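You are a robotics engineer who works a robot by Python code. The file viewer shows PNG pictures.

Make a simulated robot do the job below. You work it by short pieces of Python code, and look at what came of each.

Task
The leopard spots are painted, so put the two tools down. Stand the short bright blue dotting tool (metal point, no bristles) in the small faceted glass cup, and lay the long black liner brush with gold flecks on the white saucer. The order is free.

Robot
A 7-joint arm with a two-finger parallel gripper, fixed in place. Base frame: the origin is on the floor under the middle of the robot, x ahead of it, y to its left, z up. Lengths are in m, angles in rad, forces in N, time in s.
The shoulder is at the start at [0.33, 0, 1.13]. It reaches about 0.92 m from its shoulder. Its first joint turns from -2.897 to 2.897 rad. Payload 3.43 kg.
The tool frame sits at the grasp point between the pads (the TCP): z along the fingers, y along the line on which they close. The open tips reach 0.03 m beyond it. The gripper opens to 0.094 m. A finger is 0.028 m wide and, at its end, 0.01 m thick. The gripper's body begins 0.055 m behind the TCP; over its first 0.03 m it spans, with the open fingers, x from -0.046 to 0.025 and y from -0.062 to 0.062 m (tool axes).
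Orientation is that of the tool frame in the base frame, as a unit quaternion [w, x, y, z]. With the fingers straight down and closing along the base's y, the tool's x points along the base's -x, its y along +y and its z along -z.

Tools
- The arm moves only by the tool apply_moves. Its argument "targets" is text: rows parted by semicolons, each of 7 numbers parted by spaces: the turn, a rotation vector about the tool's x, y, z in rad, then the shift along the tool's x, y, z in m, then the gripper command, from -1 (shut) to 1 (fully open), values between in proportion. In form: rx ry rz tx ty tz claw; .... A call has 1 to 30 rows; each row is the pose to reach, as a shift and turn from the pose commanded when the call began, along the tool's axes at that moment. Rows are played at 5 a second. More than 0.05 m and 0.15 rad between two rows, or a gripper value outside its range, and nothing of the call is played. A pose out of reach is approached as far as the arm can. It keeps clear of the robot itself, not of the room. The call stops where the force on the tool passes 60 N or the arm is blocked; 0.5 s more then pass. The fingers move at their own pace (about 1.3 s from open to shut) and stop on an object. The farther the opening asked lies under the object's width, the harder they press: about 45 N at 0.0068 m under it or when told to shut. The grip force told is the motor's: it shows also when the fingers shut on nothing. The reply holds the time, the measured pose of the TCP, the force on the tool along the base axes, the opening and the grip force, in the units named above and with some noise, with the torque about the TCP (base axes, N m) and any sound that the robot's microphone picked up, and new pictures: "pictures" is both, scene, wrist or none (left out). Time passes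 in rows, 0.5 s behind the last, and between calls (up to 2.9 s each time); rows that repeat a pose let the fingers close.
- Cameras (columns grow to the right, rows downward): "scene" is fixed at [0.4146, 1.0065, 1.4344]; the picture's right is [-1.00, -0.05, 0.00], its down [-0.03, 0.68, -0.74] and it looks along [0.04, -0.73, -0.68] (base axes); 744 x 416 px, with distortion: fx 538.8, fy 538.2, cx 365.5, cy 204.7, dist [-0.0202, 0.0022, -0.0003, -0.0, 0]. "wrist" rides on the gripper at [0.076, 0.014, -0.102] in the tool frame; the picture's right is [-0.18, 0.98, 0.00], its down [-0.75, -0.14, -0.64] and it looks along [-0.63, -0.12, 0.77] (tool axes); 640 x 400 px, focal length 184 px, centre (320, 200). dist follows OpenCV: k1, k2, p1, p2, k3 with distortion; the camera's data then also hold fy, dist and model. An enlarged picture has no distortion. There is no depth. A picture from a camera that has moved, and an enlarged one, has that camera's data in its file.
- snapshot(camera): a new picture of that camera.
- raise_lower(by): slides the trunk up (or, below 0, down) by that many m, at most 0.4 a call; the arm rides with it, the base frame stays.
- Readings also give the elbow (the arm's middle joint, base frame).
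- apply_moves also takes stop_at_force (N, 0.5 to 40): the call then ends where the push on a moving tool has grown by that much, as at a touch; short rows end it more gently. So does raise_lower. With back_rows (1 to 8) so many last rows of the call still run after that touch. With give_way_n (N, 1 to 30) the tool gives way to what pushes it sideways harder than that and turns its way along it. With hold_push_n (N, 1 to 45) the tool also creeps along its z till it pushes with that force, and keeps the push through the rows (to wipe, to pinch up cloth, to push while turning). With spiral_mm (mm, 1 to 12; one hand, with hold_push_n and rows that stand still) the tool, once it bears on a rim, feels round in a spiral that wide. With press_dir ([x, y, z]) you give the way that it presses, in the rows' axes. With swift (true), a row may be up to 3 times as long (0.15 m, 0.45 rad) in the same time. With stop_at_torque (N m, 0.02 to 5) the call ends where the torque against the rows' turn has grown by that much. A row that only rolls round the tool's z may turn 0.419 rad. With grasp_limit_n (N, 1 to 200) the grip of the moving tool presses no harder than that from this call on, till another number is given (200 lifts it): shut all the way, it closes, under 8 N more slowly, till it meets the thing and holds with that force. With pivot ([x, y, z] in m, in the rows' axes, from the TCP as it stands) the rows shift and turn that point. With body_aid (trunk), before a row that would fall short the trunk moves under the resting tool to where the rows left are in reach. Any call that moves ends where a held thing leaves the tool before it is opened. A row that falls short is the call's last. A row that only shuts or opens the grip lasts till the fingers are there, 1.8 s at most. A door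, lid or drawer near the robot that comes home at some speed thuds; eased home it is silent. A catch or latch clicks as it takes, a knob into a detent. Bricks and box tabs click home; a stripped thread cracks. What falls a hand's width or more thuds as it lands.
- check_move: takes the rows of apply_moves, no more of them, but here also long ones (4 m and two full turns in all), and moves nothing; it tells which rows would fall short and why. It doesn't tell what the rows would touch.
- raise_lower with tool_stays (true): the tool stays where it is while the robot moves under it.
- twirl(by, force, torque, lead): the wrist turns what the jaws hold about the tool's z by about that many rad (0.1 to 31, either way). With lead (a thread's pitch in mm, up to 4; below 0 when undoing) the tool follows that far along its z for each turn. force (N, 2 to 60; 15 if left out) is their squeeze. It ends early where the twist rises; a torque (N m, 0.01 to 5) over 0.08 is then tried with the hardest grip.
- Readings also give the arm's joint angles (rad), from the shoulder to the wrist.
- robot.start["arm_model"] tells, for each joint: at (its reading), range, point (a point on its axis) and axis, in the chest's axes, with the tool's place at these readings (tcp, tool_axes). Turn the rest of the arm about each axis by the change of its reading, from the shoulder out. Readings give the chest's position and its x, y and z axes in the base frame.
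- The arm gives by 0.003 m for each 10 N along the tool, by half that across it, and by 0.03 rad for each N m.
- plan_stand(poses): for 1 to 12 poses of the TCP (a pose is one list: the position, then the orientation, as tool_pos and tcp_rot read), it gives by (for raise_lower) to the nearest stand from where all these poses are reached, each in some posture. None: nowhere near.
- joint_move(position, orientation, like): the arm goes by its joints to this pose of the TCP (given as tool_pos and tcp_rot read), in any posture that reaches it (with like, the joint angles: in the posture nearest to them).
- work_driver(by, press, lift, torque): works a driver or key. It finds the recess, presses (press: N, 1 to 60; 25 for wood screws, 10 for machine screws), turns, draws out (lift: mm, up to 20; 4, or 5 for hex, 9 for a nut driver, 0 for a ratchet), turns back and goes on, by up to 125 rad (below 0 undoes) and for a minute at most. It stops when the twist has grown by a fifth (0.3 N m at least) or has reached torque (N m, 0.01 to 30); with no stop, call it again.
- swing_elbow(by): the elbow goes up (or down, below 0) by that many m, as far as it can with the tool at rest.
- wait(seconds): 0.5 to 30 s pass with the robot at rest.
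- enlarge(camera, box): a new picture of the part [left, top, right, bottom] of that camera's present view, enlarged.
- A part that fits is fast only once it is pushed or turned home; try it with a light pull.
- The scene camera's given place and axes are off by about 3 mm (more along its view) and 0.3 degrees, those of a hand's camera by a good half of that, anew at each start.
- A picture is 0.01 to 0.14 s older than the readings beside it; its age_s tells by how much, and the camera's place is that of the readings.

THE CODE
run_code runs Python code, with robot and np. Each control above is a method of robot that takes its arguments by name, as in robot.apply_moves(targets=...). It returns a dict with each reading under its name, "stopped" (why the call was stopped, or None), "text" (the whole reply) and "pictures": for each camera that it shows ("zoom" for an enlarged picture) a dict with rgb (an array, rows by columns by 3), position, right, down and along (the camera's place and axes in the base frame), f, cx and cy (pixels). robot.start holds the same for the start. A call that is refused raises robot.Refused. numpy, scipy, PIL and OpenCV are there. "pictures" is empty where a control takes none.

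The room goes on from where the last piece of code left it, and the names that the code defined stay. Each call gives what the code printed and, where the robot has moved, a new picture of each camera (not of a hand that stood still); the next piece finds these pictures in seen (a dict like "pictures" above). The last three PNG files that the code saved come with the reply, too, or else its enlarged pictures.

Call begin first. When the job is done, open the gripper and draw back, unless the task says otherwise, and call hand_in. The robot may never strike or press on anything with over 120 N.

Request:
begin()

```text
The code runs in /workdir/runs/start0.
clock: 0.0
tool_pos: [0.3531, 0.416, 1.0228]
tcp_rot: [0.001, 0.0, 1.0, 0.0]
contact_force: [0.1, 0.1, -0.1]
torque: [-0.01, -0.03, 0.01]
opening: 0.094
finger_force: 0.2
joint angles: [-2.379, 1.421, 1.155, 1.857, -1.538, -2.011, 0.562]
elbow: [0.0862, 0.2789, 1.0905]
trunk travel left (down, up): [-0.325, 0.285]
chest position: [0.3305, -0.0004, 1.1291]
chest axes: [[1.0, 0.0, 0.0], [0.0, 1.0, -0.0002], [0.0, 0.0002, 1.0]]
at 0 s; pictures: scene, wrist
```

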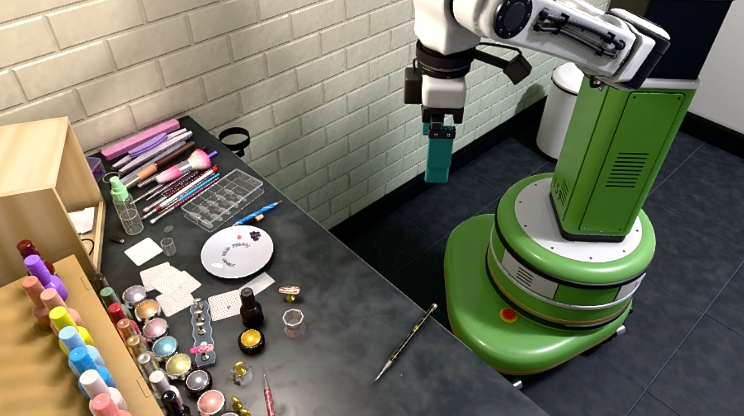

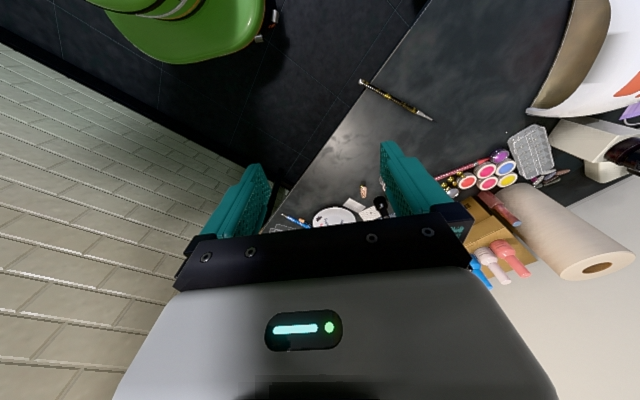

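```python
print(robot.start.keys())
print(robot.start['arm_model'])
for k,v in robot.start['pictures'].items():
    print(k,{a:b for a,b in v.items() if a!='rgb'})
z1=robot.enlarge(camera='scene',box=[180,160,330,290])
z2=robot.enlarge(camera='scene',box=[220,270,340,380])
z3=robot.enlarge(camera='scene',box=[340,285,470,400])
print(z1['text'])
```

```text
dict_keys(['stopped', 'text', 'clock', 'tool_pos', 'tcp_rot', 'contact_force', 'torque', 'opening', 'finger_force', 'joint angles', 'elbow', 'trunk travel left (down, up)', 'chest position', 'chest axes', 'pictures', 'arm_model'])
{'at': [-2.37853, 1.42122, 1.15523, 1.85633, -1.53711, -2.0101, 0.56112], 'range': [[-2.86234, 2.86234], [-1.15192, 2.16421], [-2.56563, 2.56563], [0.03491, 2.56563], [-2.86234, 2.86234], [-2.00713, 2.00713], [-3.00197, 3.00197]], 'point': [[0.0, -0.0002, 0.1002], [0.0, -0.0002, 0.0002], [-0.0796, 0.0759, -0.0164], [-0.2431, 0.2797, -0.0401], [-0.1819, 0.3625, 0.0035], [0.0239, 0.4156, 0.0986], [0.0239, 0.4156, 0.0286]], 'axis': [[0.0, 0.0002, -1.0], [0.6911, 0.7228, 0.0001], [-0.7147, 0.6834, -0.149], [0.3776, 0.1976, -0.9046], [0.7662, 0.4819, 0.4251], [0.5323, -0.8465, 0.0001], [-0.0001, -0.0002, -1.0]], 'slides': [False, False, False, False, False, False, False], 'tcp': [0.0239, 0.4156, -0.1064], 'tool_axes': [[-1.0, -0.0002, 0.0001], [-0.0002, 1.0, -0.0002], [-0.0001, -0.0002, -1.0]]}
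scene {'position': array([0.4146, 1.0065, 1.4344]), 'right': array([-0.9987, -0.0512,  0.    ]), 'down': array([-0.0347,  0.6766, -0.7355]), 'along': array([ 0.0377, -0.7345, -0.6775]), 'f': 538.8, 'cx': 365.5, 'cy': 204.7, 'fy': 538.2, 'dist': array([-0.0202,  0.0022, -0.0003, -0.    ,  0.    ]), 'model': 'radial', 'age_s': 0.087}
wrist {'position': array([0.2782, 0.4291, 1.126 ]), 'right': array([ 0.1843,  0.9828, -0.0017]), 'down': array([ 0.7529, -0.1401,  0.643 ]), 'along': array([ 0.6318, -0.1198, -0.7658]), 'f': 183.5, 'cx': 320.0, 'cy': 200.0, 'age_s': 0.017}
3.19 times; it has an f, cx and cy of its own
at 0 s; pictures: 002_zoom.png, 003_zoom.png, 004_zoom.png
```

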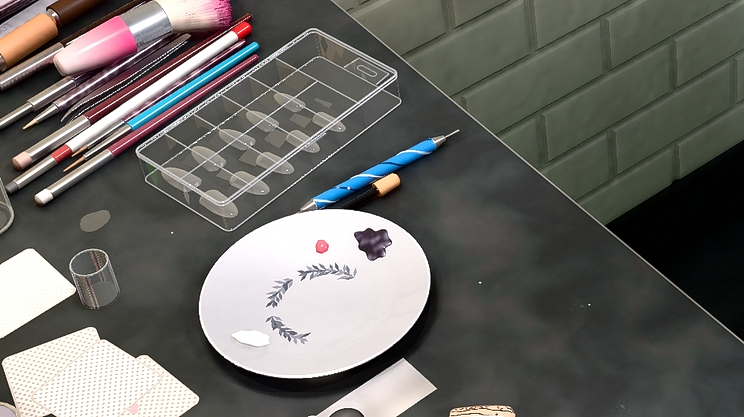

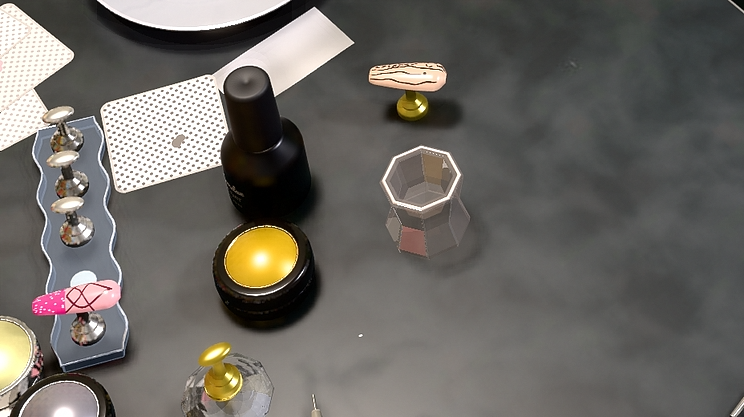

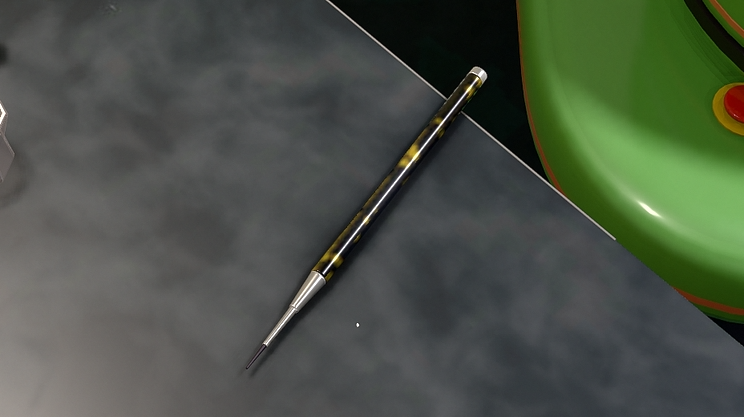

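```python
z1=robot.enlarge(camera='scene',box=[215,185,300,240])
z2=robot.enlarge(camera='scene',box=[260,290,330,350])
z3=robot.enlarge(camera='wrist',box=[250,60,460,240])
for z in (z1,z2,z3):
    print({a:b for a,b in z['pictures']['zoom'].items() if a!='rgb'})
```

```text
{'position': array([0.4146, 1.0065, 1.4344]), 'right': array([-0.9987, -0.0512,  0.    ]), 'down': array([-0.0347,  0.6766, -0.7355]), 'along': array([ 0.0377, -0.7345, -0.6775]), 'f': 4070.9, 'cx': 1188.9, 'cy': 149.3, 'age_s': 0.087}
{'position': array([0.4146, 1.0065, 1.4344]), 'right': array([-0.9987, -0.0512,  0.    ]), 'down': array([-0.0347,  0.6766, -0.7355]), 'along': array([ 0.0377, -0.7345, -0.6775]), 'f': 3719.6, 'cx': 859.3, 'cy': -590.0, 'age_s': 0.087}
{'position': array([0.2782, 0.4291, 1.126 ]), 'right': array([ 0.1843,  0.9828, -0.0017]), 'down': array([ 0.7529, -0.1401,  0.643 ]), 'along': array([ 0.6318, -0.1198, -0.7658]), 'f': 407.8, 'cx': 242.2, 'cy': 311.1, 'age_s': 0.017}
at 0 s; pictures: 005_zoom.png, 006_zoom.png, 007_zoom.png
```

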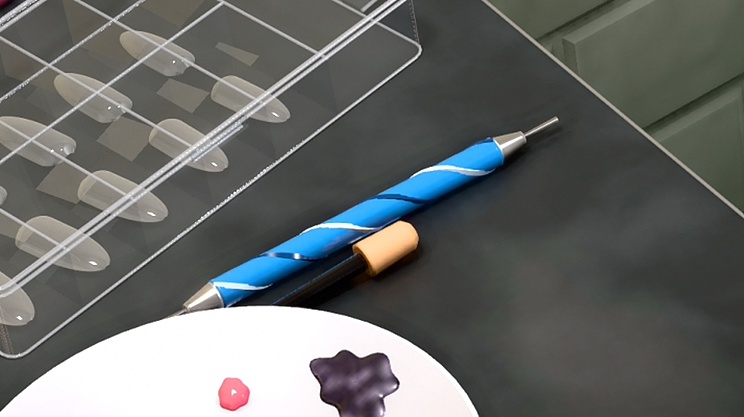

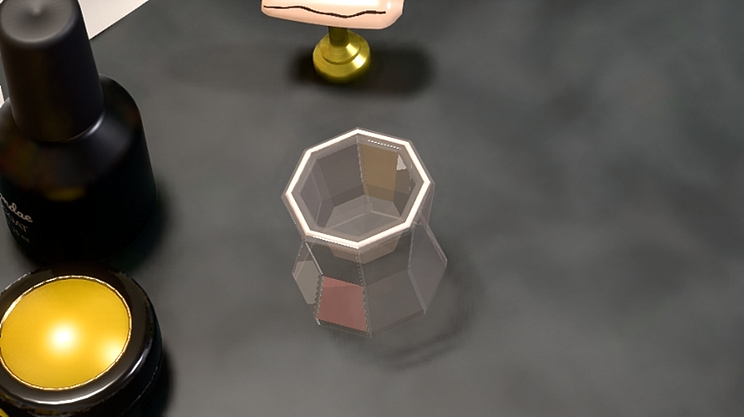

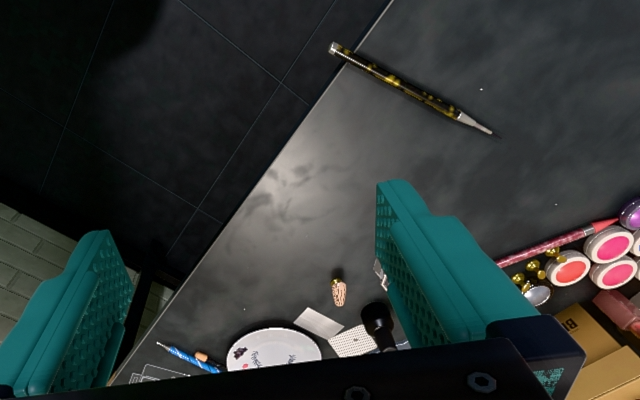

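```python
import cv2
from PIL import Image
from scipy.spatial.transform import Rotation as Rot
np.set_printoptions(precision=4,suppress=True)
def ray(p,u,v):
    if 'dist' in p and p.get('dist') is not None:
        K=np.array([[p['f'],0,p['cx']],[0,p.get('fy',p['f']),p['cy']],[0,0,1]])
        x,y=cv2.undistortPoints(np.array([[[u,v]]],float),K,np.array(p['dist'],float))[0,0]
    else:
        x=(u-p['cx'])/p['f']; y=(v-p['cy'])/p['f']
    d=np.array(p['along'])+x*np.array(p['right'])+y*np.array(p['down'])
    return np.array(p['position'],float),d/np.linalg.norm(d)
def onz(p,u,v,z):
    o,d=ray(p,u,v); return o+d*(z-o[2])/d[2]
def tri(*obs):
    A=np.zeros((3,3));b=np.zeros(3);rs=[]
    for p,u,v in obs:
        o,d=ray(p,u,v);M=np.eye(3)-np.outer(d,d);A+=M;b+=M@o;rs.append((o,M))
    X=np.linalg.solve(A,b)
    return X,[round(float(np.linalg.norm(M@(X-o))),4) for o,M in rs]
def proj(p,X):
    d=np.array(X)-p['position']; z=d@p['along']; x=d@p['right']/z; y=d@p['down']/z
    if 'dist' in p:
        k1,k2,p1,p2,k3=p['dist']; r2=x*x+y*y; s=1+k1*r2+k2*r2*r2+k3*r2**3
        x,y=x*s+2*p1*x*y+p2*(r2+2*x*x), y*s+p1*(r2+2*y*y)+2*p2*x*y
    return np.array([p['cx']+p['f']*x,p['cy']+p.get('fy',p['f'])*y])
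S0=robot.start['pictures']['scene'];W0=robot.start['pictures']['wrist']
Zb=z1['pictures']['zoom'];Zc=z2['pictures']['zoom'];Zw=z3['pictures']['zoom']
Zbr=robot.enlarge(camera='scene',box=[340,285,470,400])['pictures']['zoom']
print('brush butt',tri((Zbr,480,72),(Zw,333,48)))
print('brush ferrule start',tri((Zbr,318,276),(Zw,461,117)))
print('brush ferrule end',tri((Zbr,265,346),(Zw,492,133)))
print('blue tip',tri((Zb,557,120),(Zw,157,343)))
print('sponge',tri((Zb,388,247),(Zw,202,356)))
for z in (0.74,0.75,0.76,0.78):
    print(z,onz(Zc,358,188,z+0.03),onz(S0,237,250,z+0.015),onz(Zb,557,120,z),onz(Zb,180,312,z))
```

```text
brush butt (array([0.335 , 0.4899, 0.7515]), [0.0027, 0.0027])
brush ferrule start (array([0.4038, 0.594 , 0.7548]), [0.0033, 0.0033])
brush ferrule end (array([0.4233, 0.6236, 0.7524]), [0.0032, 0.0032])
blue tip (array([0.6141, 0.2572, 0.7515]), [0.0049, 0.0049])
sponge (array([0.6463, 0.3078, 0.7537]), [0.0043, 0.0043])
0.74 [0.5465 0.5381 0.77  ] [0.6657 0.3953 0.755 ] [0.6139 0.2509 0.74  ] [0.6934 0.324  0.74  ]
0.75 [0.5445 0.5452 0.78  ] [0.662  0.4043 0.765 ] [0.6111 0.2618 0.75  ] [0.6894 0.3338 0.75  ]
0.76 [0.5425 0.5522 0.79  ] [0.6583 0.4133 0.775 ] [0.6082 0.2727 0.76  ] [0.6854 0.3437 0.76  ]
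0.78 [0.5386 0.5663 0.81  ] [0.6509 0.4313 0.795 ] [0.6025 0.2945 0.78  ] [0.6773 0.3633 0.78  ]
at 0 s; pictures: 008_zoom.png
```

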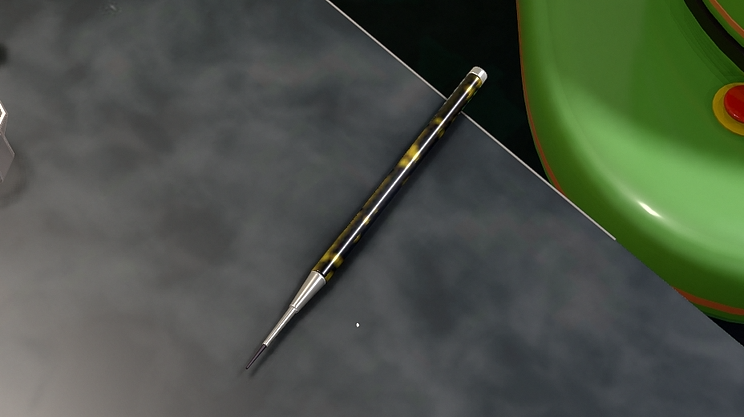

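```python
Z=np.array([0,0,1.0])
def q2R(q): return Rot.from_quat([q[1],q[2],q[3],q[0]]).as_matrix()
def R2q(R):
    x,y,z,w=Rot.from_matrix(R).as_quat(); return [float(w),float(x),float(y),float(z)]
def Rt(yaw,tilt=0):
    a=np.radians(yaw);t=np.radians(tilt);d=np.array([np.cos(a),np.sin(a),0])
    z=np.sin(t)*d-np.cos(t)*Z; x=-np.cos(t)*d-np.sin(t)*Z
    return np.column_stack([x,np.cross(z,x),z])
state={'r':robot.start,'g':1.0}
def cur():
    r=state['r']; return np.array(r['tool_pos'],float),q2R(r['tcp_rot'])
def rows_to(p,R,g=None,step=0.03,astep=0.1,hold=0,p0=None,R0=None):
    if p0 is None: p0,R0=cur()
    if g is None: g=state['g']
    rv=Rot.from_matrix(R0.T@R).as_rotvec(); t=R0.T@(np.array(p)-p0)
    n=max(1,int(np.ceil(max(np.linalg.norm(t)/step,np.linalg.norm(rv)/astep))))
    rows=[list(rv*i/n)+list(t*i/n)+[g] for i in range(1,n+1)]
    rows+= [rows[-1]]*hold
    return rows
def txt(rows): return '; '.join(' '.join('%.5f'%v for v in r) for r in rows)
def show(r):
    print('t',r.get('clock'),'pos',r['tool_pos'],'q',r['tcp_rot'],'F',r['contact_force'],'T',r['torque'],'open',r['opening'],'ff',r['finger_force'],'stopped',r['stopped'])
    print('   joints',r['joint angles'],'elbow',r['elbow'])
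def go(p,R=None,g=None,step=0.03,astep=0.1,hold=1,pictures='none',verbose=True,**kw):
    if R is None: R=cur()[1]
    if g is not None: state['g']=g
    rows=rows_to(p,R,None,step,astep,hold)
    assert len(rows)<=30,len(rows)
    r=robot.apply_moves(targets=txt(rows),pictures=pictures,**kw)
    state['r']=r
    if verbose: show(r)
    return r
def chk(p,R):
    r=robot.check_move(targets=txt(rows_to(p,R,step=0.05,astep=0.15)))
    print(r['text'])
chk([0.55,0.54,0.92],Rt(45))
chk([0.66,0.33,0.90],Rt(43))
chk([0.63,0.28,0.80],Rt(43,40))
chk([0.38,0.56,0.78],Rt(56,0))
for yaw in (-135,-90,-45,0,45,90,135,180):
    print(yaw,robot.plan_stand(poses=[[0.545,0.545,0.87]+R2q(Rt(yaw,-50))])['text'])
```

```text
every row is in reach
every row is in reach
every row is in reach
every row is in reach
-135 by: 0.0
-90 by: 0.0
-45 by: 0.0
0 by: -0.1
45 by: None
90 by: None
135 by: -0.1
180 by: 0.0
at 0 s; pictures: scene, wrist
```

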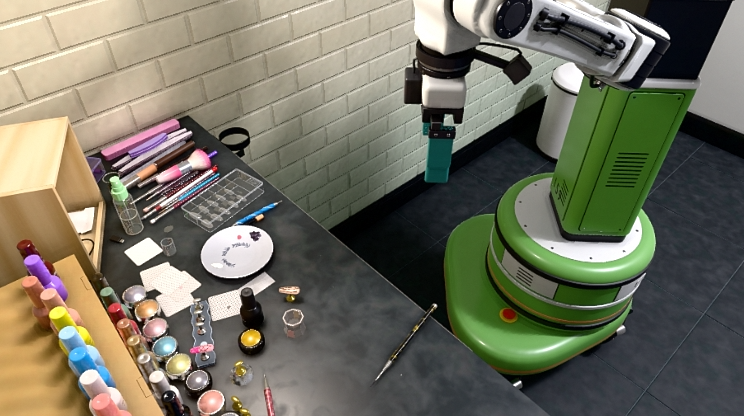

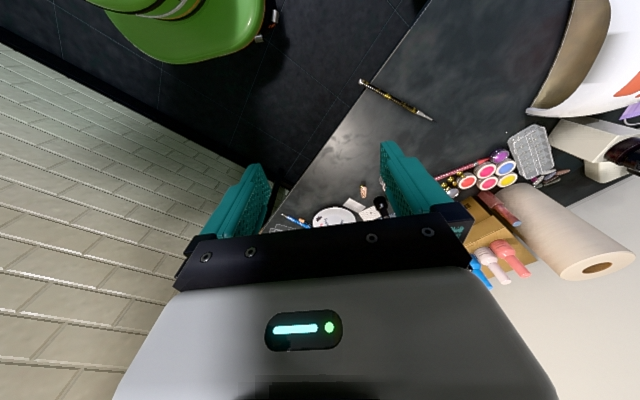

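```python
Zf=robot.enlarge(camera='scene',box=[390,90,490,195])['pictures']['zoom']
Image.fromarray(Zf['rgb']).save('finger.png')
r=go([0.40,0.58,0.90],Rt(56),pictures='both')
W1=r['pictures']['wrist'];S1=r['pictures']['scene']
print(r['text'])
```

```text
t 2.5 pos [0.3989, 0.5812, 0.8991] q [-0.002, -0.469, 0.883, -0.002] F [-0.2, -0.7, -0.2] T [-0.01, -0.04, -0.01] open 0.094 ff 0.0 stopped None
   joints [-2.098, 1.482, 1.503, 1.192, -1.463, -1.607, -0.066] elbow [0.1769, 0.3375, 1.0979]
clock: 2.5
tool_pos: [0.3989, 0.5812, 0.8991]
tcp_rot: [-0.002, -0.469, 0.883, -0.002]
contact_force: [-0.2, -0.7, -0.2]
torque: [-0.01, -0.04, -0.01]
opening: 0.094
finger_force: 0.0
joint angles: [-2.098, 1.482, 1.503, 1.192, -1.463, -1.607, -0.066]
elbow: [0.1769, 0.3375, 1.0979]
joints allow a turn about the tool's z of: [2.967, -2.967]
trunk travel left (down, up): [-0.325, 0.285]
chest position: [0.3285, 0.0004, 1.1299]
chest axes: [[1.0, 0.0, -0.0001], [0.0, 1.0, -0.0002], [0.0001, 0.0002, 1.0]]
at 3 s; pictures: scene, wrist, finger.png
```

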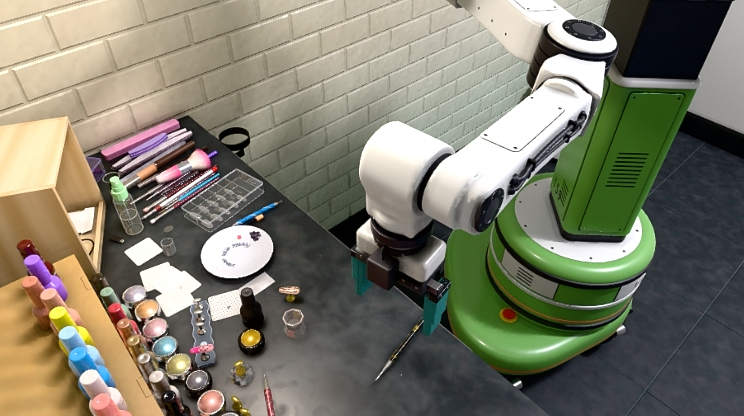

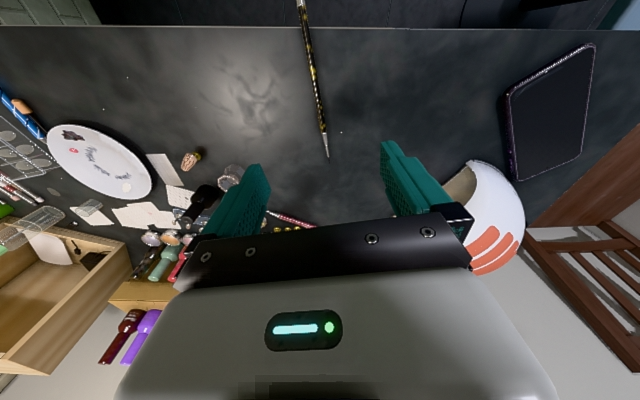

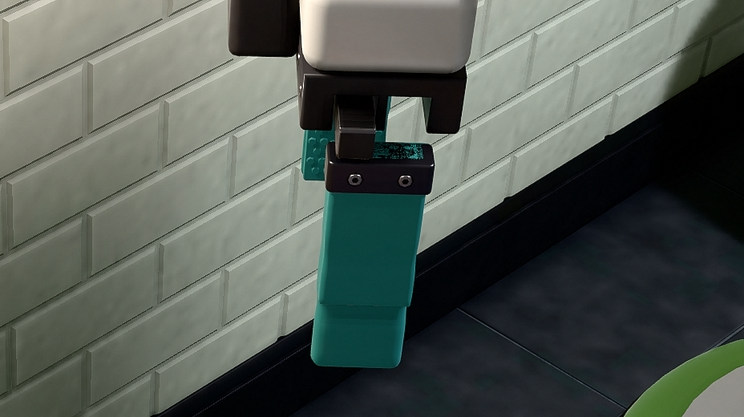

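```python
def zoom(cam,box,name=None):
    z=robot.enlarge(camera=cam,box=[int(round(b)) for b in box])['pictures']['zoom']
    if name: Image.fromarray(z['rgb']).save(name+'.png')
    return z
def zoomat(cam,pic,X,w,name=None):
    u,v=proj(pic,X); H,W=pic['rgb'].shape[:2]; h=w*H/W
    l=min(max(u-w/2,0),W-w); t=min(max(v-h/2,0),H-h)
    return zoom(cam,[l,t,l+w,t+h],name)
A1=zoom('wrist',[190,0,470,175],'A1')
A2=zoom('wrist',[0,80,260,242])
A3=zoom('wrist',[160,135,266,201])
r=go([0.575,0.575,0.90],Rt(45),pictures='both')
W2=r['pictures']['wrist']
B1=zoomat('wrist',W2,[0.545,0.545,0.77],106,'B1')
B2=zoomat('wrist',W2,[0.66,0.40,0.76],200,'B2')
```

```text
t 4.3 pos [0.5769, 0.5705, 0.9011] q [0.002, -0.382, 0.924, 0.003] F [-0.8, -0.3, -0.3] T [0.03, -0.01, 0.02] open 0.094 ff 0.1 stopped None
   joints [-1.716, 1.506, 1.494, 0.99, -1.471, -1.595, -0.052] elbow [0.3132, 0.3721, 1.1033]
at 4 s; pictures: scene, wrist, A1.png, B1.png, B2.png
```

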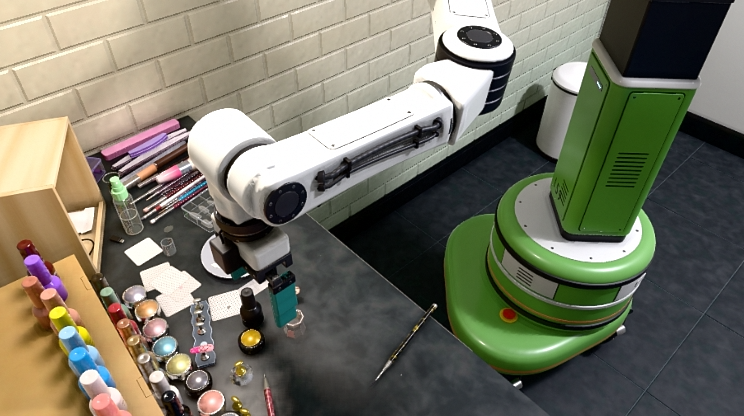

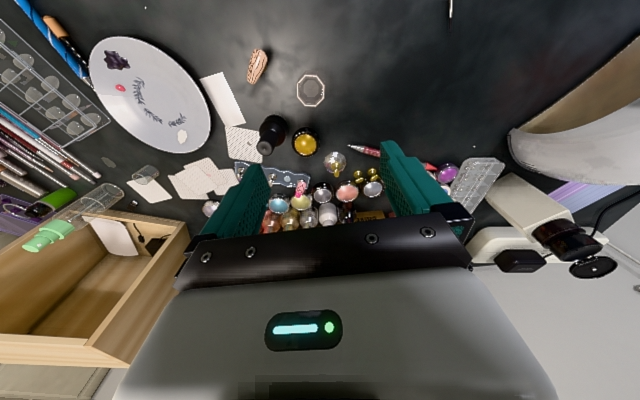

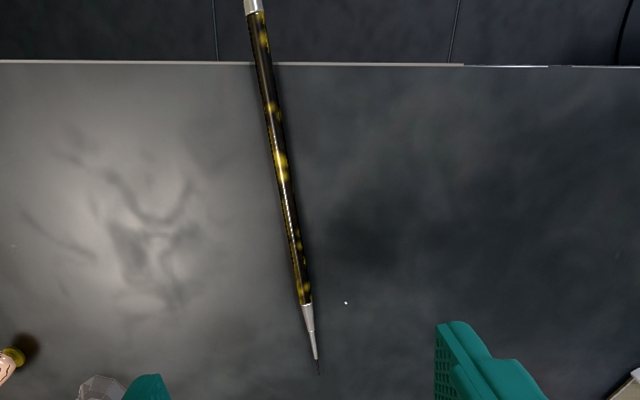

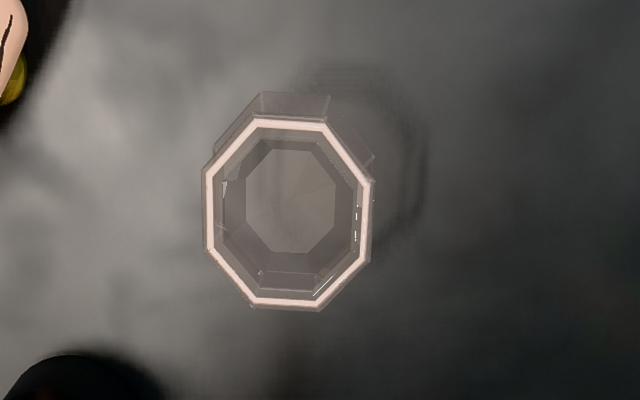

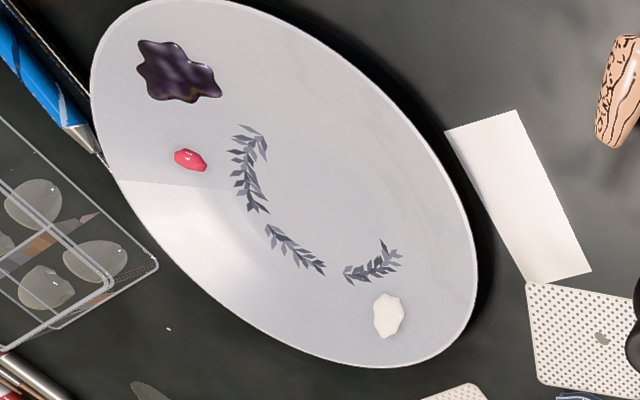

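```python
r=go([0.69,0.44,0.90],Rt(45),pictures='wrist',hold=2)
W3=r['pictures']['wrist']
C1=zoomat('wrist',W3,[0.66,0.40,0.76],260,'C1')
C2=zoomat('wrist',W3,[0.545,0.545,0.77],106)
r=go([0.70,0.345,0.88],Rt(43),pictures='both',hold=2)
W4=r['pictures']['wrist']
D1=zoomat('wrist',W4,[0.65,0.30,0.755],260,'D1')
D2=zoomat('wrist',W4,[0.63,0.28,0.755],130,'D2')
```

```text
t 6.1 pos [0.6937, 0.4436, 0.899] q [-0.001, -0.383, 0.924, 0.001] F [0.8, -0.1, 0.1] T [0.01, -0.02, 0.01] open 0.094 ff 0.1 stopped None
   joints [-1.562, 1.461, 1.477, 1.262, -1.436, -1.627, -0.476] elbow [0.3685, 0.3686, 1.0902]
t 7.3 pos [0.6961, 0.3468, 0.8817] q [0.001, -0.367, 0.93, -0.002] F [0.4, -0.9, 0.7] T [0.0, 0.01, 0.01] open 0.094 ff 0.0 stopped None
   joints [-1.574, 1.41, 1.503, 1.564, -1.41, -1.634, -0.733] elbow [0.3652, 0.3694, 1.0725]
at 7 s; pictures: scene, wrist, C1.png, D1.png, D2.png
```

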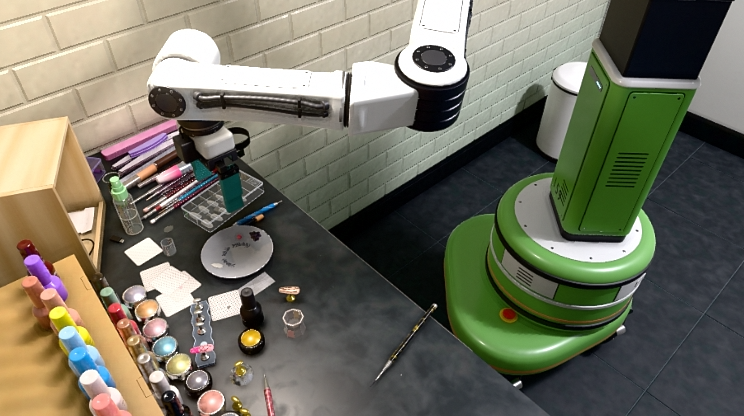

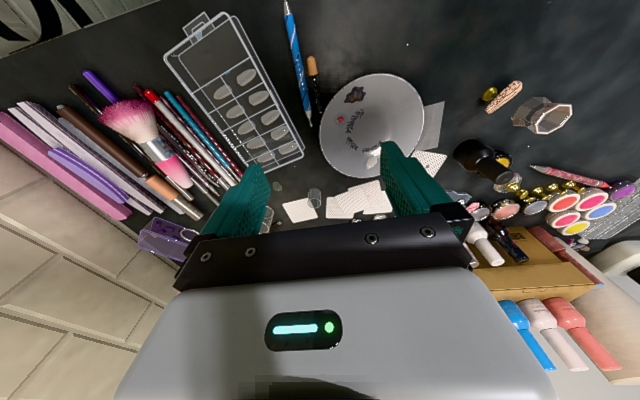

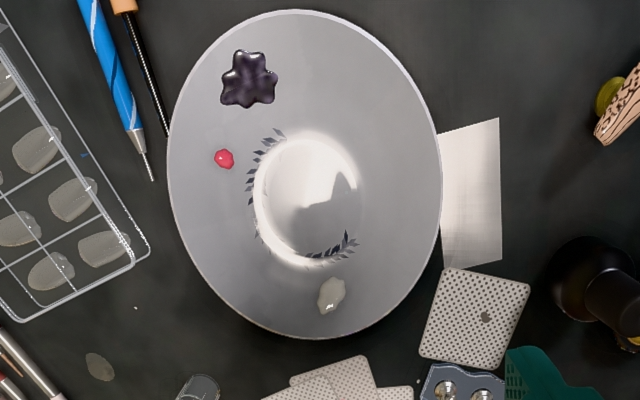

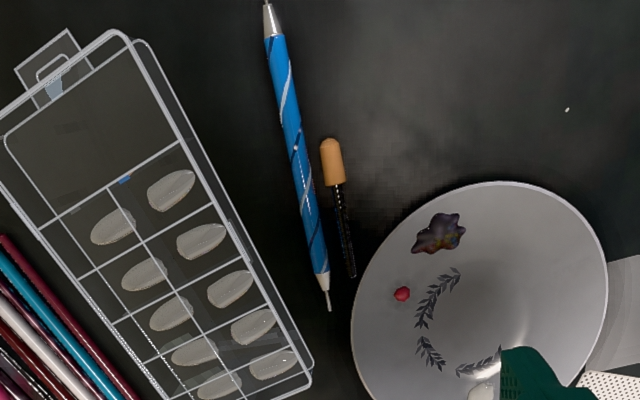

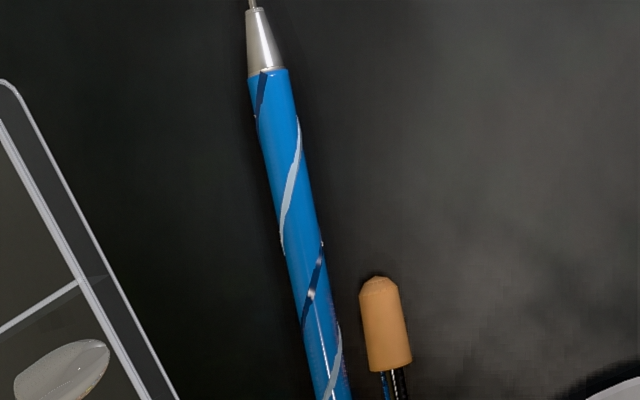

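```python
P=[];Q=[]
for i in range(6):
    r=robot.wait(seconds=0.5); P.append(r['tool_pos']);Q.append(r['tcp_rot']); print(r['tool_pos'],r['tcp_rot'],r['joint angles'],r['chest position'],r['contact_force'])
state['r']=r
print(np.mean(P,0),np.std(P,0))
for i in range(3):
    s=robot.snapshot(camera='wrist'); p=s['pictures']['wrist']; print(p['position'],p['along'],p['right'])
print(W4['position'],D1['position'],D2['position'])
print(s['text'])
```

```text
[0.6962, 0.347, 0.8817] [0.0, -0.367, 0.93, -0.002] [-1.574, 1.41, 1.503, 1.562, -1.412, -1.634, -0.731] [0.3301, 0.0001, 1.1278] [0.3, 0.3, -0.6]
[0.6962, 0.3471, 0.8817] [0.0, -0.367, 0.93, -0.002] [-1.574, 1.41, 1.503, 1.562, -1.412, -1.634, -0.73] [0.3301, 0.0001, 1.1278] [0.5, -1.6, 0.5]
[0.6962, 0.3471, 0.8817] [0.0, -0.367, 0.93, -0.002] [-1.574, 1.41, 1.503, 1.562, -1.412, -1.634, -0.73] [0.3301, 0.0001, 1.1278] [-0.2, -0.1, 0.4]
[0.6962, 0.3471, 0.8817] [0.001, -0.367, 0.93, -0.002] [-1.574, 1.41, 1.503, 1.562, -1.412, -1.634, -0.73] [0.3301, 0.0001, 1.1278] [0.3, 0.4, 0.0]
[0.6962, 0.3471, 0.8817] [0.001, -0.367, 0.93, -0.002] [-1.574, 1.41, 1.503, 1.562, -1.412, -1.634, -0.73] [0.3301, 0.0001, 1.1278] [-0.6, -0.3, -0.1]
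[0.6962, 0.3471, 0.8817] [0.001, -0.367, 0.93, -0.002] [-1.574, 1.41, 1.503, 1.562, -1.412, -1.634, -0.73] [0.3301, 0.0001, 1.1278] [0.1, -0.4, 0.7]
[0.6962 0.3471 0.8817] [0. 0. 0.]
[0.6309 0.3043 0.9837] [ 0.5424  0.3423 -0.7671] [-0.5368  0.8437 -0.0031]
[0.6309 0.3043 0.9837] [ 0.5424  0.3423 -0.7671] [-0.5368  0.8437 -0.0031]
[0.6309 0.3043 0.9837] [ 0.5424  0.3423 -0.7671] [-0.5368  0.8437 -0.0031]
[0.6308 0.3039 0.9836] [0.6308 0.3039 0.9836] [0.6308 0.3039 0.9836]
taken
at 10 s; pictures: scene, wrist
```

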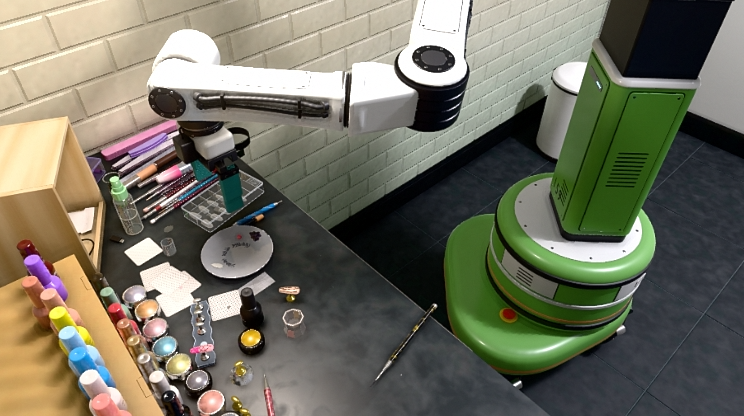

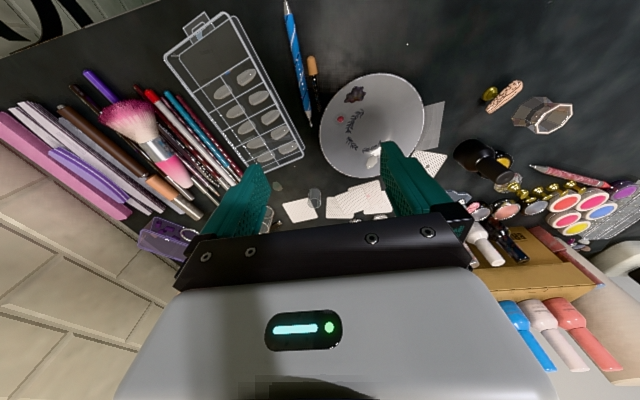

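```python
W4=s['pictures']['wrist']
D3=zoomat('wrist',W4,[0.545,0.545,0.77],106,'D3')
r=go([0.645,0.30,0.85],Rt(43),pictures='wrist',hold=4)
W5=r['pictures']['wrist']
E1=zoomat('wrist',W5,[0.645,0.295,0.755],240,'E1')
E2=zoomat('wrist',W5,[0.545,0.545,0.77],106,'E2')
```

```text
t 11.8 pos [0.6454, 0.2978, 0.8508] q [-0.002, -0.368, 0.93, 0.001] F [-0.4, 0.3, 0.1] T [0.0, -0.03, 0.02] open 0.094 ff 0.0 stopped None
   joints [-1.695, 1.358, 1.58, 1.815, -1.365, -1.618, -0.871] elbow [0.3241, 0.3639, 1.047]
at 12 s; pictures: scene, wrist, D3.png, E1.png, E2.png
```

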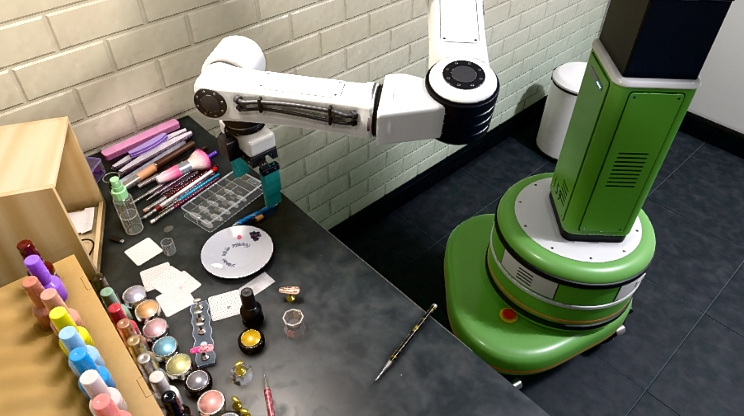

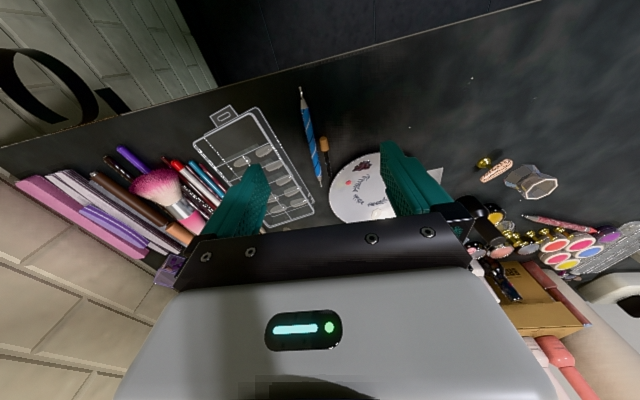

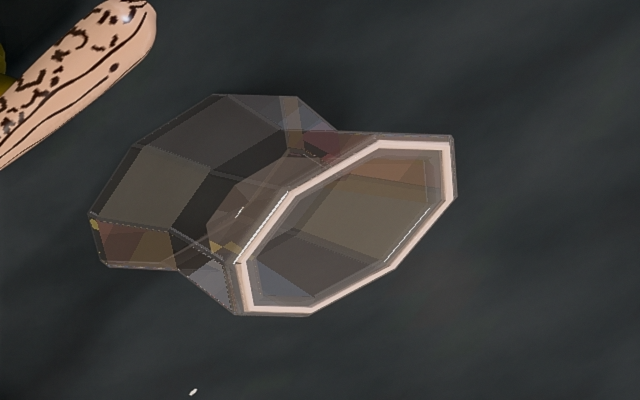

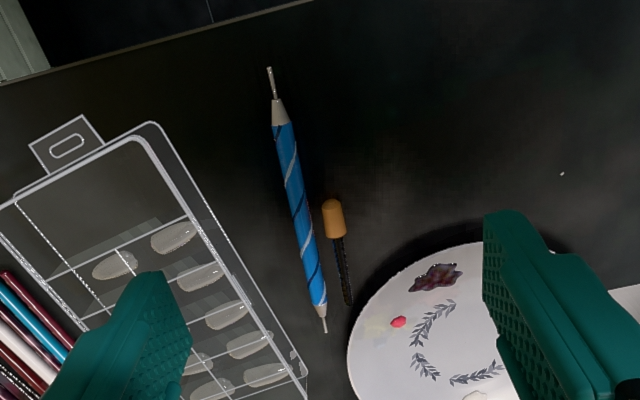

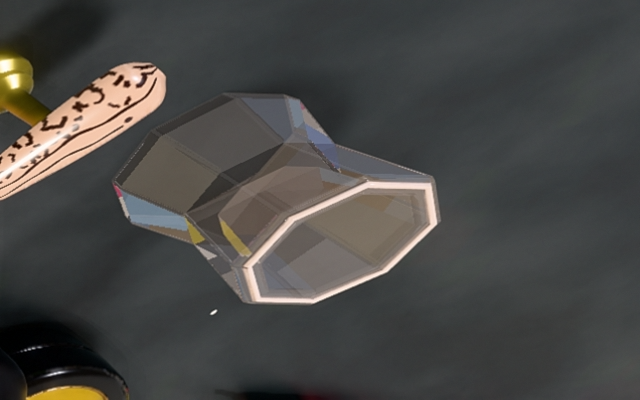

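```python
from scipy.optimize import least_squares
Zs1=zoom('scene',[180,160,330,290]); Zs2=zoom('scene',[220,270,340,380])
def is_scene(p): return abs(p['position'][1]-1.0065)<1e-3 and abs(p['position'][2]-1.4344)<1e-3
def corr(p,par):
    c=par[6:12] if is_scene(p) else par[0:6]
    B=np.column_stack([p['right'],p['down'],p['along']]); U,_,Vt=np.linalg.svd(B); B=U@Vt
    B2=B@Rot.from_rotvec(c[3:6]).as_matrix()
    q={k:v for k,v in p.items()}
    q['position']=np.array(p['position'])+B@c[0:3]; q['right'],q['down'],q['along']=B2.T
    return q
OBS={
'bl_tipN':[(E1,269,67),(Zb,557,120),(Zw,157,343)],
'bl_colN':[(E1,281,124),(D1,274,36),(D2,268,71),(Zb,497,152)],
'bl_colF':[(E1,320,305),(D1,323,273),(C1,134,129),(Zb,217,294)],
'bl_tipF':[(E1,326,333),(D1,330,311),(C1,153,181)],
'spb':[(E1,562,174),(D1,567,110),(Zs1,480,283)],
'spc':[(D3,193,392),(E2,213,312),(Zs2,360,336)],
'red':[(E1,398,322),(D1,402,294),(C1,224,158),(B2,190,160),(Zb,234,393)],
'spa':[(A1,346,303),(Zbr,357,325),(Zw,481,89)],
'br_fs':[(A1,306,304),(Zbr,318,276),(Zw,461,117)],
'br_fe':[(A1,316,359),(Zbr,265,346),(Zw,492,133)],
'br_cap':[(A1,255,12),(Zbr,477,77)],
'br_tip':[(A1,319,374),(Zbr,246,369)],
}
RIM=[(B1,[(256,122),(325,125),(367,184),(364,258),(318,303),(254,301),(211,249),(210,172)]),
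(Zc,[(359,132),(409,145),(428,182),(409,224),(359,245),(307,234),(289,195),(310,151)]),
(D3,[(381,144),(446,146),(449,196),(390,264),(306,311),(249,309),(241,263),(289,193)]),
(E2,[(367,185),(429,186),(433,221),(384,270),(313,301),(256,299),(249,267),(291,217)])]
for p,pts in RIM:
    X=np.array([onz(p,u,v,0.785) for u,v in pts]); c=X.mean(0); print(c,np.degrees(np.arctan2(X[:,1]-c[1],X[:,0]-c[0])).round(0),np.linalg.norm(X-c,axis=1).mean())
```

```text
[0.5483 0.5406 0.785 ] [-126. -172.  144.   98.   54.    8.  -36.  -83.] 0.014685487473218616
[0.5433 0.5487 0.785 ] [ -82. -128. -171.  145.   99.   53.   10.  -37.] 0.014558470280535512
[0.5508 0.5377 0.785 ] [-129. -173.  145.   99.   52.    9.  -35.  -81.] 0.014562615088609548
[0.55   0.5364 0.785 ] [-126. -173.  145.   98.   54.    8.  -35.  -82.] 0.0146382909972117
at 12 s; pictures: 054_zoom.png, 055_zoom.png
```

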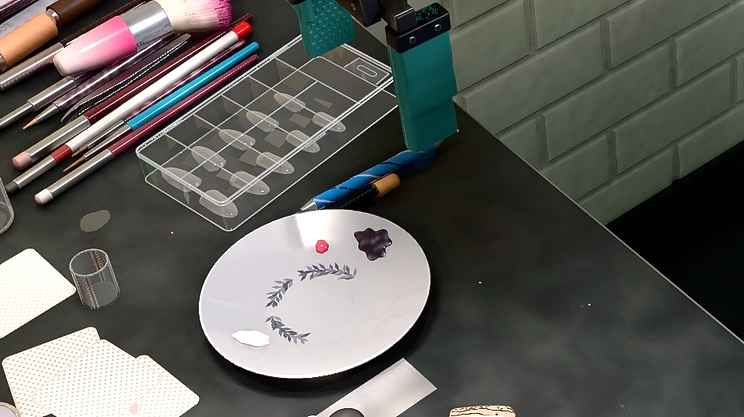

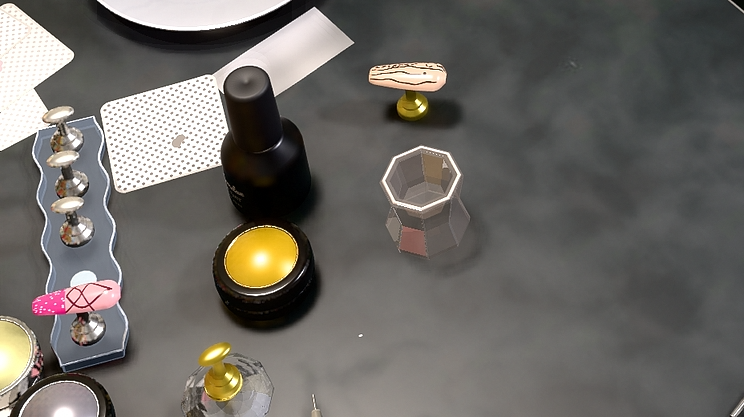

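```python
for k in range(8):
    OBS['rim%d'%k]=[(B1,*RIM[0][1][k]),(Zc,*RIM[1][1][(k+1)%8]),(D3,*RIM[2][1][k]),(E2,*RIM[3][1][k])]
def bundle(OBS,verbose=True):
    names=list(OBS); X0=np.array([tri(*OBS[n])[0] for n in names])
    def res(x):
        par=x[:12]; X=x[12:].reshape(-1,3); out=[]; cache={}
        for n,Xi in zip(names,X):
            w=0.5 if n.startswith('rim') else 1
            for p,u,v in OBS[n]:
                if id(p) not in cache: cache[id(p)]=corr(p,par)
                o,d=ray(cache[id(p)],u,v); e=Xi-o; e=e-d*(e@d)
                out+=list(w*e/0.0005)
        out+=list(par[0:3]/0.0018)+list(par[3:6]/0.003)+list(par[6:9]/0.0035)+list(par[9:12]/0.0052)
        return np.array(out)
    s=least_squares(res,np.r_[np.zeros(12),X0.ravel()],x_scale=0.001)
    par=s.x[:12]; X=dict(zip(names,s.x[12:].reshape(-1,3)))
    if verbose:
        print('par',par,'cost',s.cost)
        for n in names: print(n,X[n],tri(*[(corr(p,par),u,v) for p,u,v in OBS[n]])[1])
    return par,X
PAR,PX=bundle(OBS)
rim=np.array([PX['rim%d'%k] for k in range(8)]);print('cup',rim.mean(0),np.linalg.norm(rim-rim.mean(0),axis=1))
v=PX['bl_tipF']-PX['bl_tipN'];print('blue len',np.linalg.norm(v),np.degrees(np.arctan2(v[1],v[0])))
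v=PX['br_tip']-PX['br_cap'];print('brush len',np.linalg.norm(v),np.degrees(np.arctan2(v[1],v[0])))
```

```text
par [-0.0004 -0.0011  0.0002  0.0021 -0.0008 -0.0033 -0.0012 -0.0005 -0.0044
  0.0065 -0.0009  0.0041] cost 13.459307198396036
bl_tipN [0.6147 0.2542 0.7537] [0.0004, 0.0001, 0.0003]
bl_colN [0.6277 0.2668 0.7537] [0.0005, 0.0002, 0.0004, 0.0001]
bl_colF [0.686  0.3211 0.755 ] [0.0007, 0.0002, 0.0005, 0.0004]
bl_tipF [0.6995 0.3331 0.7535] [0.0003, 0.0002, 0.0001]
spb [0.5838 0.3726 0.749 ] [0.0001, 0.0001, 0.0001]
spc [0.5674 0.5905 0.7485] [0.0001, 0.0001, 0.0]
red [0.6731 0.3572 0.7575] [0.0002, 0.0002, 0.0005, 0.0006, 0.0004]
spa [0.3874 0.6078 0.7486] [0.0007, 0.0004, 0.0007]
br_fs [0.4037 0.5908 0.7556] [0.0006, 0.0002, 0.0006]
br_fe [0.4235 0.6208 0.7532] [0.0003, 0.0001, 0.0002]
br_cap [0.3363 0.4903 0.755 ] [0.0001, 0.0001]
br_tip [0.4302 0.6305 0.7525] [0.0002, 0.0002]
rim0 [0.5396 0.5276 0.7806] [0.0002, 0.0005, 0.0003, 0.0002]
rim1 [0.5337 0.5373 0.7807] [0.0003, 0.0001, 0.0003, 0.0001]
rim2 [0.5364 0.548  0.7804] [0.0001, 0.0002, 0.0001, 0.0]
rim3 [0.5462 0.5539 0.7805] [0.0003, 0.0003, 0.0003, 0.0002]
rim4 [0.5574 0.5514 0.7804] [0.0003, 0.0001, 0.0005, 0.0003]
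rim5 [0.5632 0.5416 0.7805] [0.0002, 0.0003, 0.0002, 0.0001]
rim6 [0.5604 0.5306 0.7809] [0.0001, 0.0003, 0.0003, 0.0001]
rim7 [0.5506 0.5246 0.7802] [0.0002, 0.0002, 0.0004, 0.0001]
cup [0.5484 0.5394 0.7805] [0.0147 0.0149 0.0148 0.0147 0.015  0.0149 0.0148 0.0149]
blue len 0.11582735903479296 42.90819176942176
brush len 0.16867452095940144 56.20035828362753
at 12 s; pictures: none, as the robot has not moved
```

```python
def C(p): return corr(p,PAR)
def crop(p,box,k,name,lo=None,hi=None):
    a=p['rgb'][box[1]:box[3],box[0]:box[2]].astype(float)
    lo=np.percentile(a,1) if lo is None else lo; hi=np.percentile(a,93) if hi is None else hi
    a=np.clip((a-lo)/(hi-lo),0,1)*255
    im=cv2.resize(a.astype(np.uint8),None,fx=k,fy=k,interpolation=cv2.INTER_CUBIC)
    Image.fromarray(im).save(name+'.png'); return im
crop(Zc,[260,110,470,350],4,'c1');crop(B1,[180,80,400,320],4,'c2');crop(E2,[100,80,460,320],3,'c3')
bot=[(274,149),(309,151),(336,185),(333,227),(305,253),(272,251),(246,223),(248,178)]
for z in (0.752,0.756,0.76,0.764,0.768):
    X=np.array([onz(C(B1),u,v,z) for u,v in bot]);c=X.mean(0);print(z,c,np.linalg.norm(X-c,axis=1).mean())
```

```text
0.752 [0.5507 0.5401 0.752 ] 0.009413899133142766
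0.756 [0.5501 0.5399 0.756 ] 0.009263707728710333
0.76 [0.5495 0.5397 0.76  ] 0.009113516324277865
0.764 [0.5489 0.5395 0.764 ] 0.008963324919845389
0.768 [0.5483 0.5393 0.768 ] 0.008813133515412935
at 12 s; pictures: c1.png, c2.png, c3.png
```

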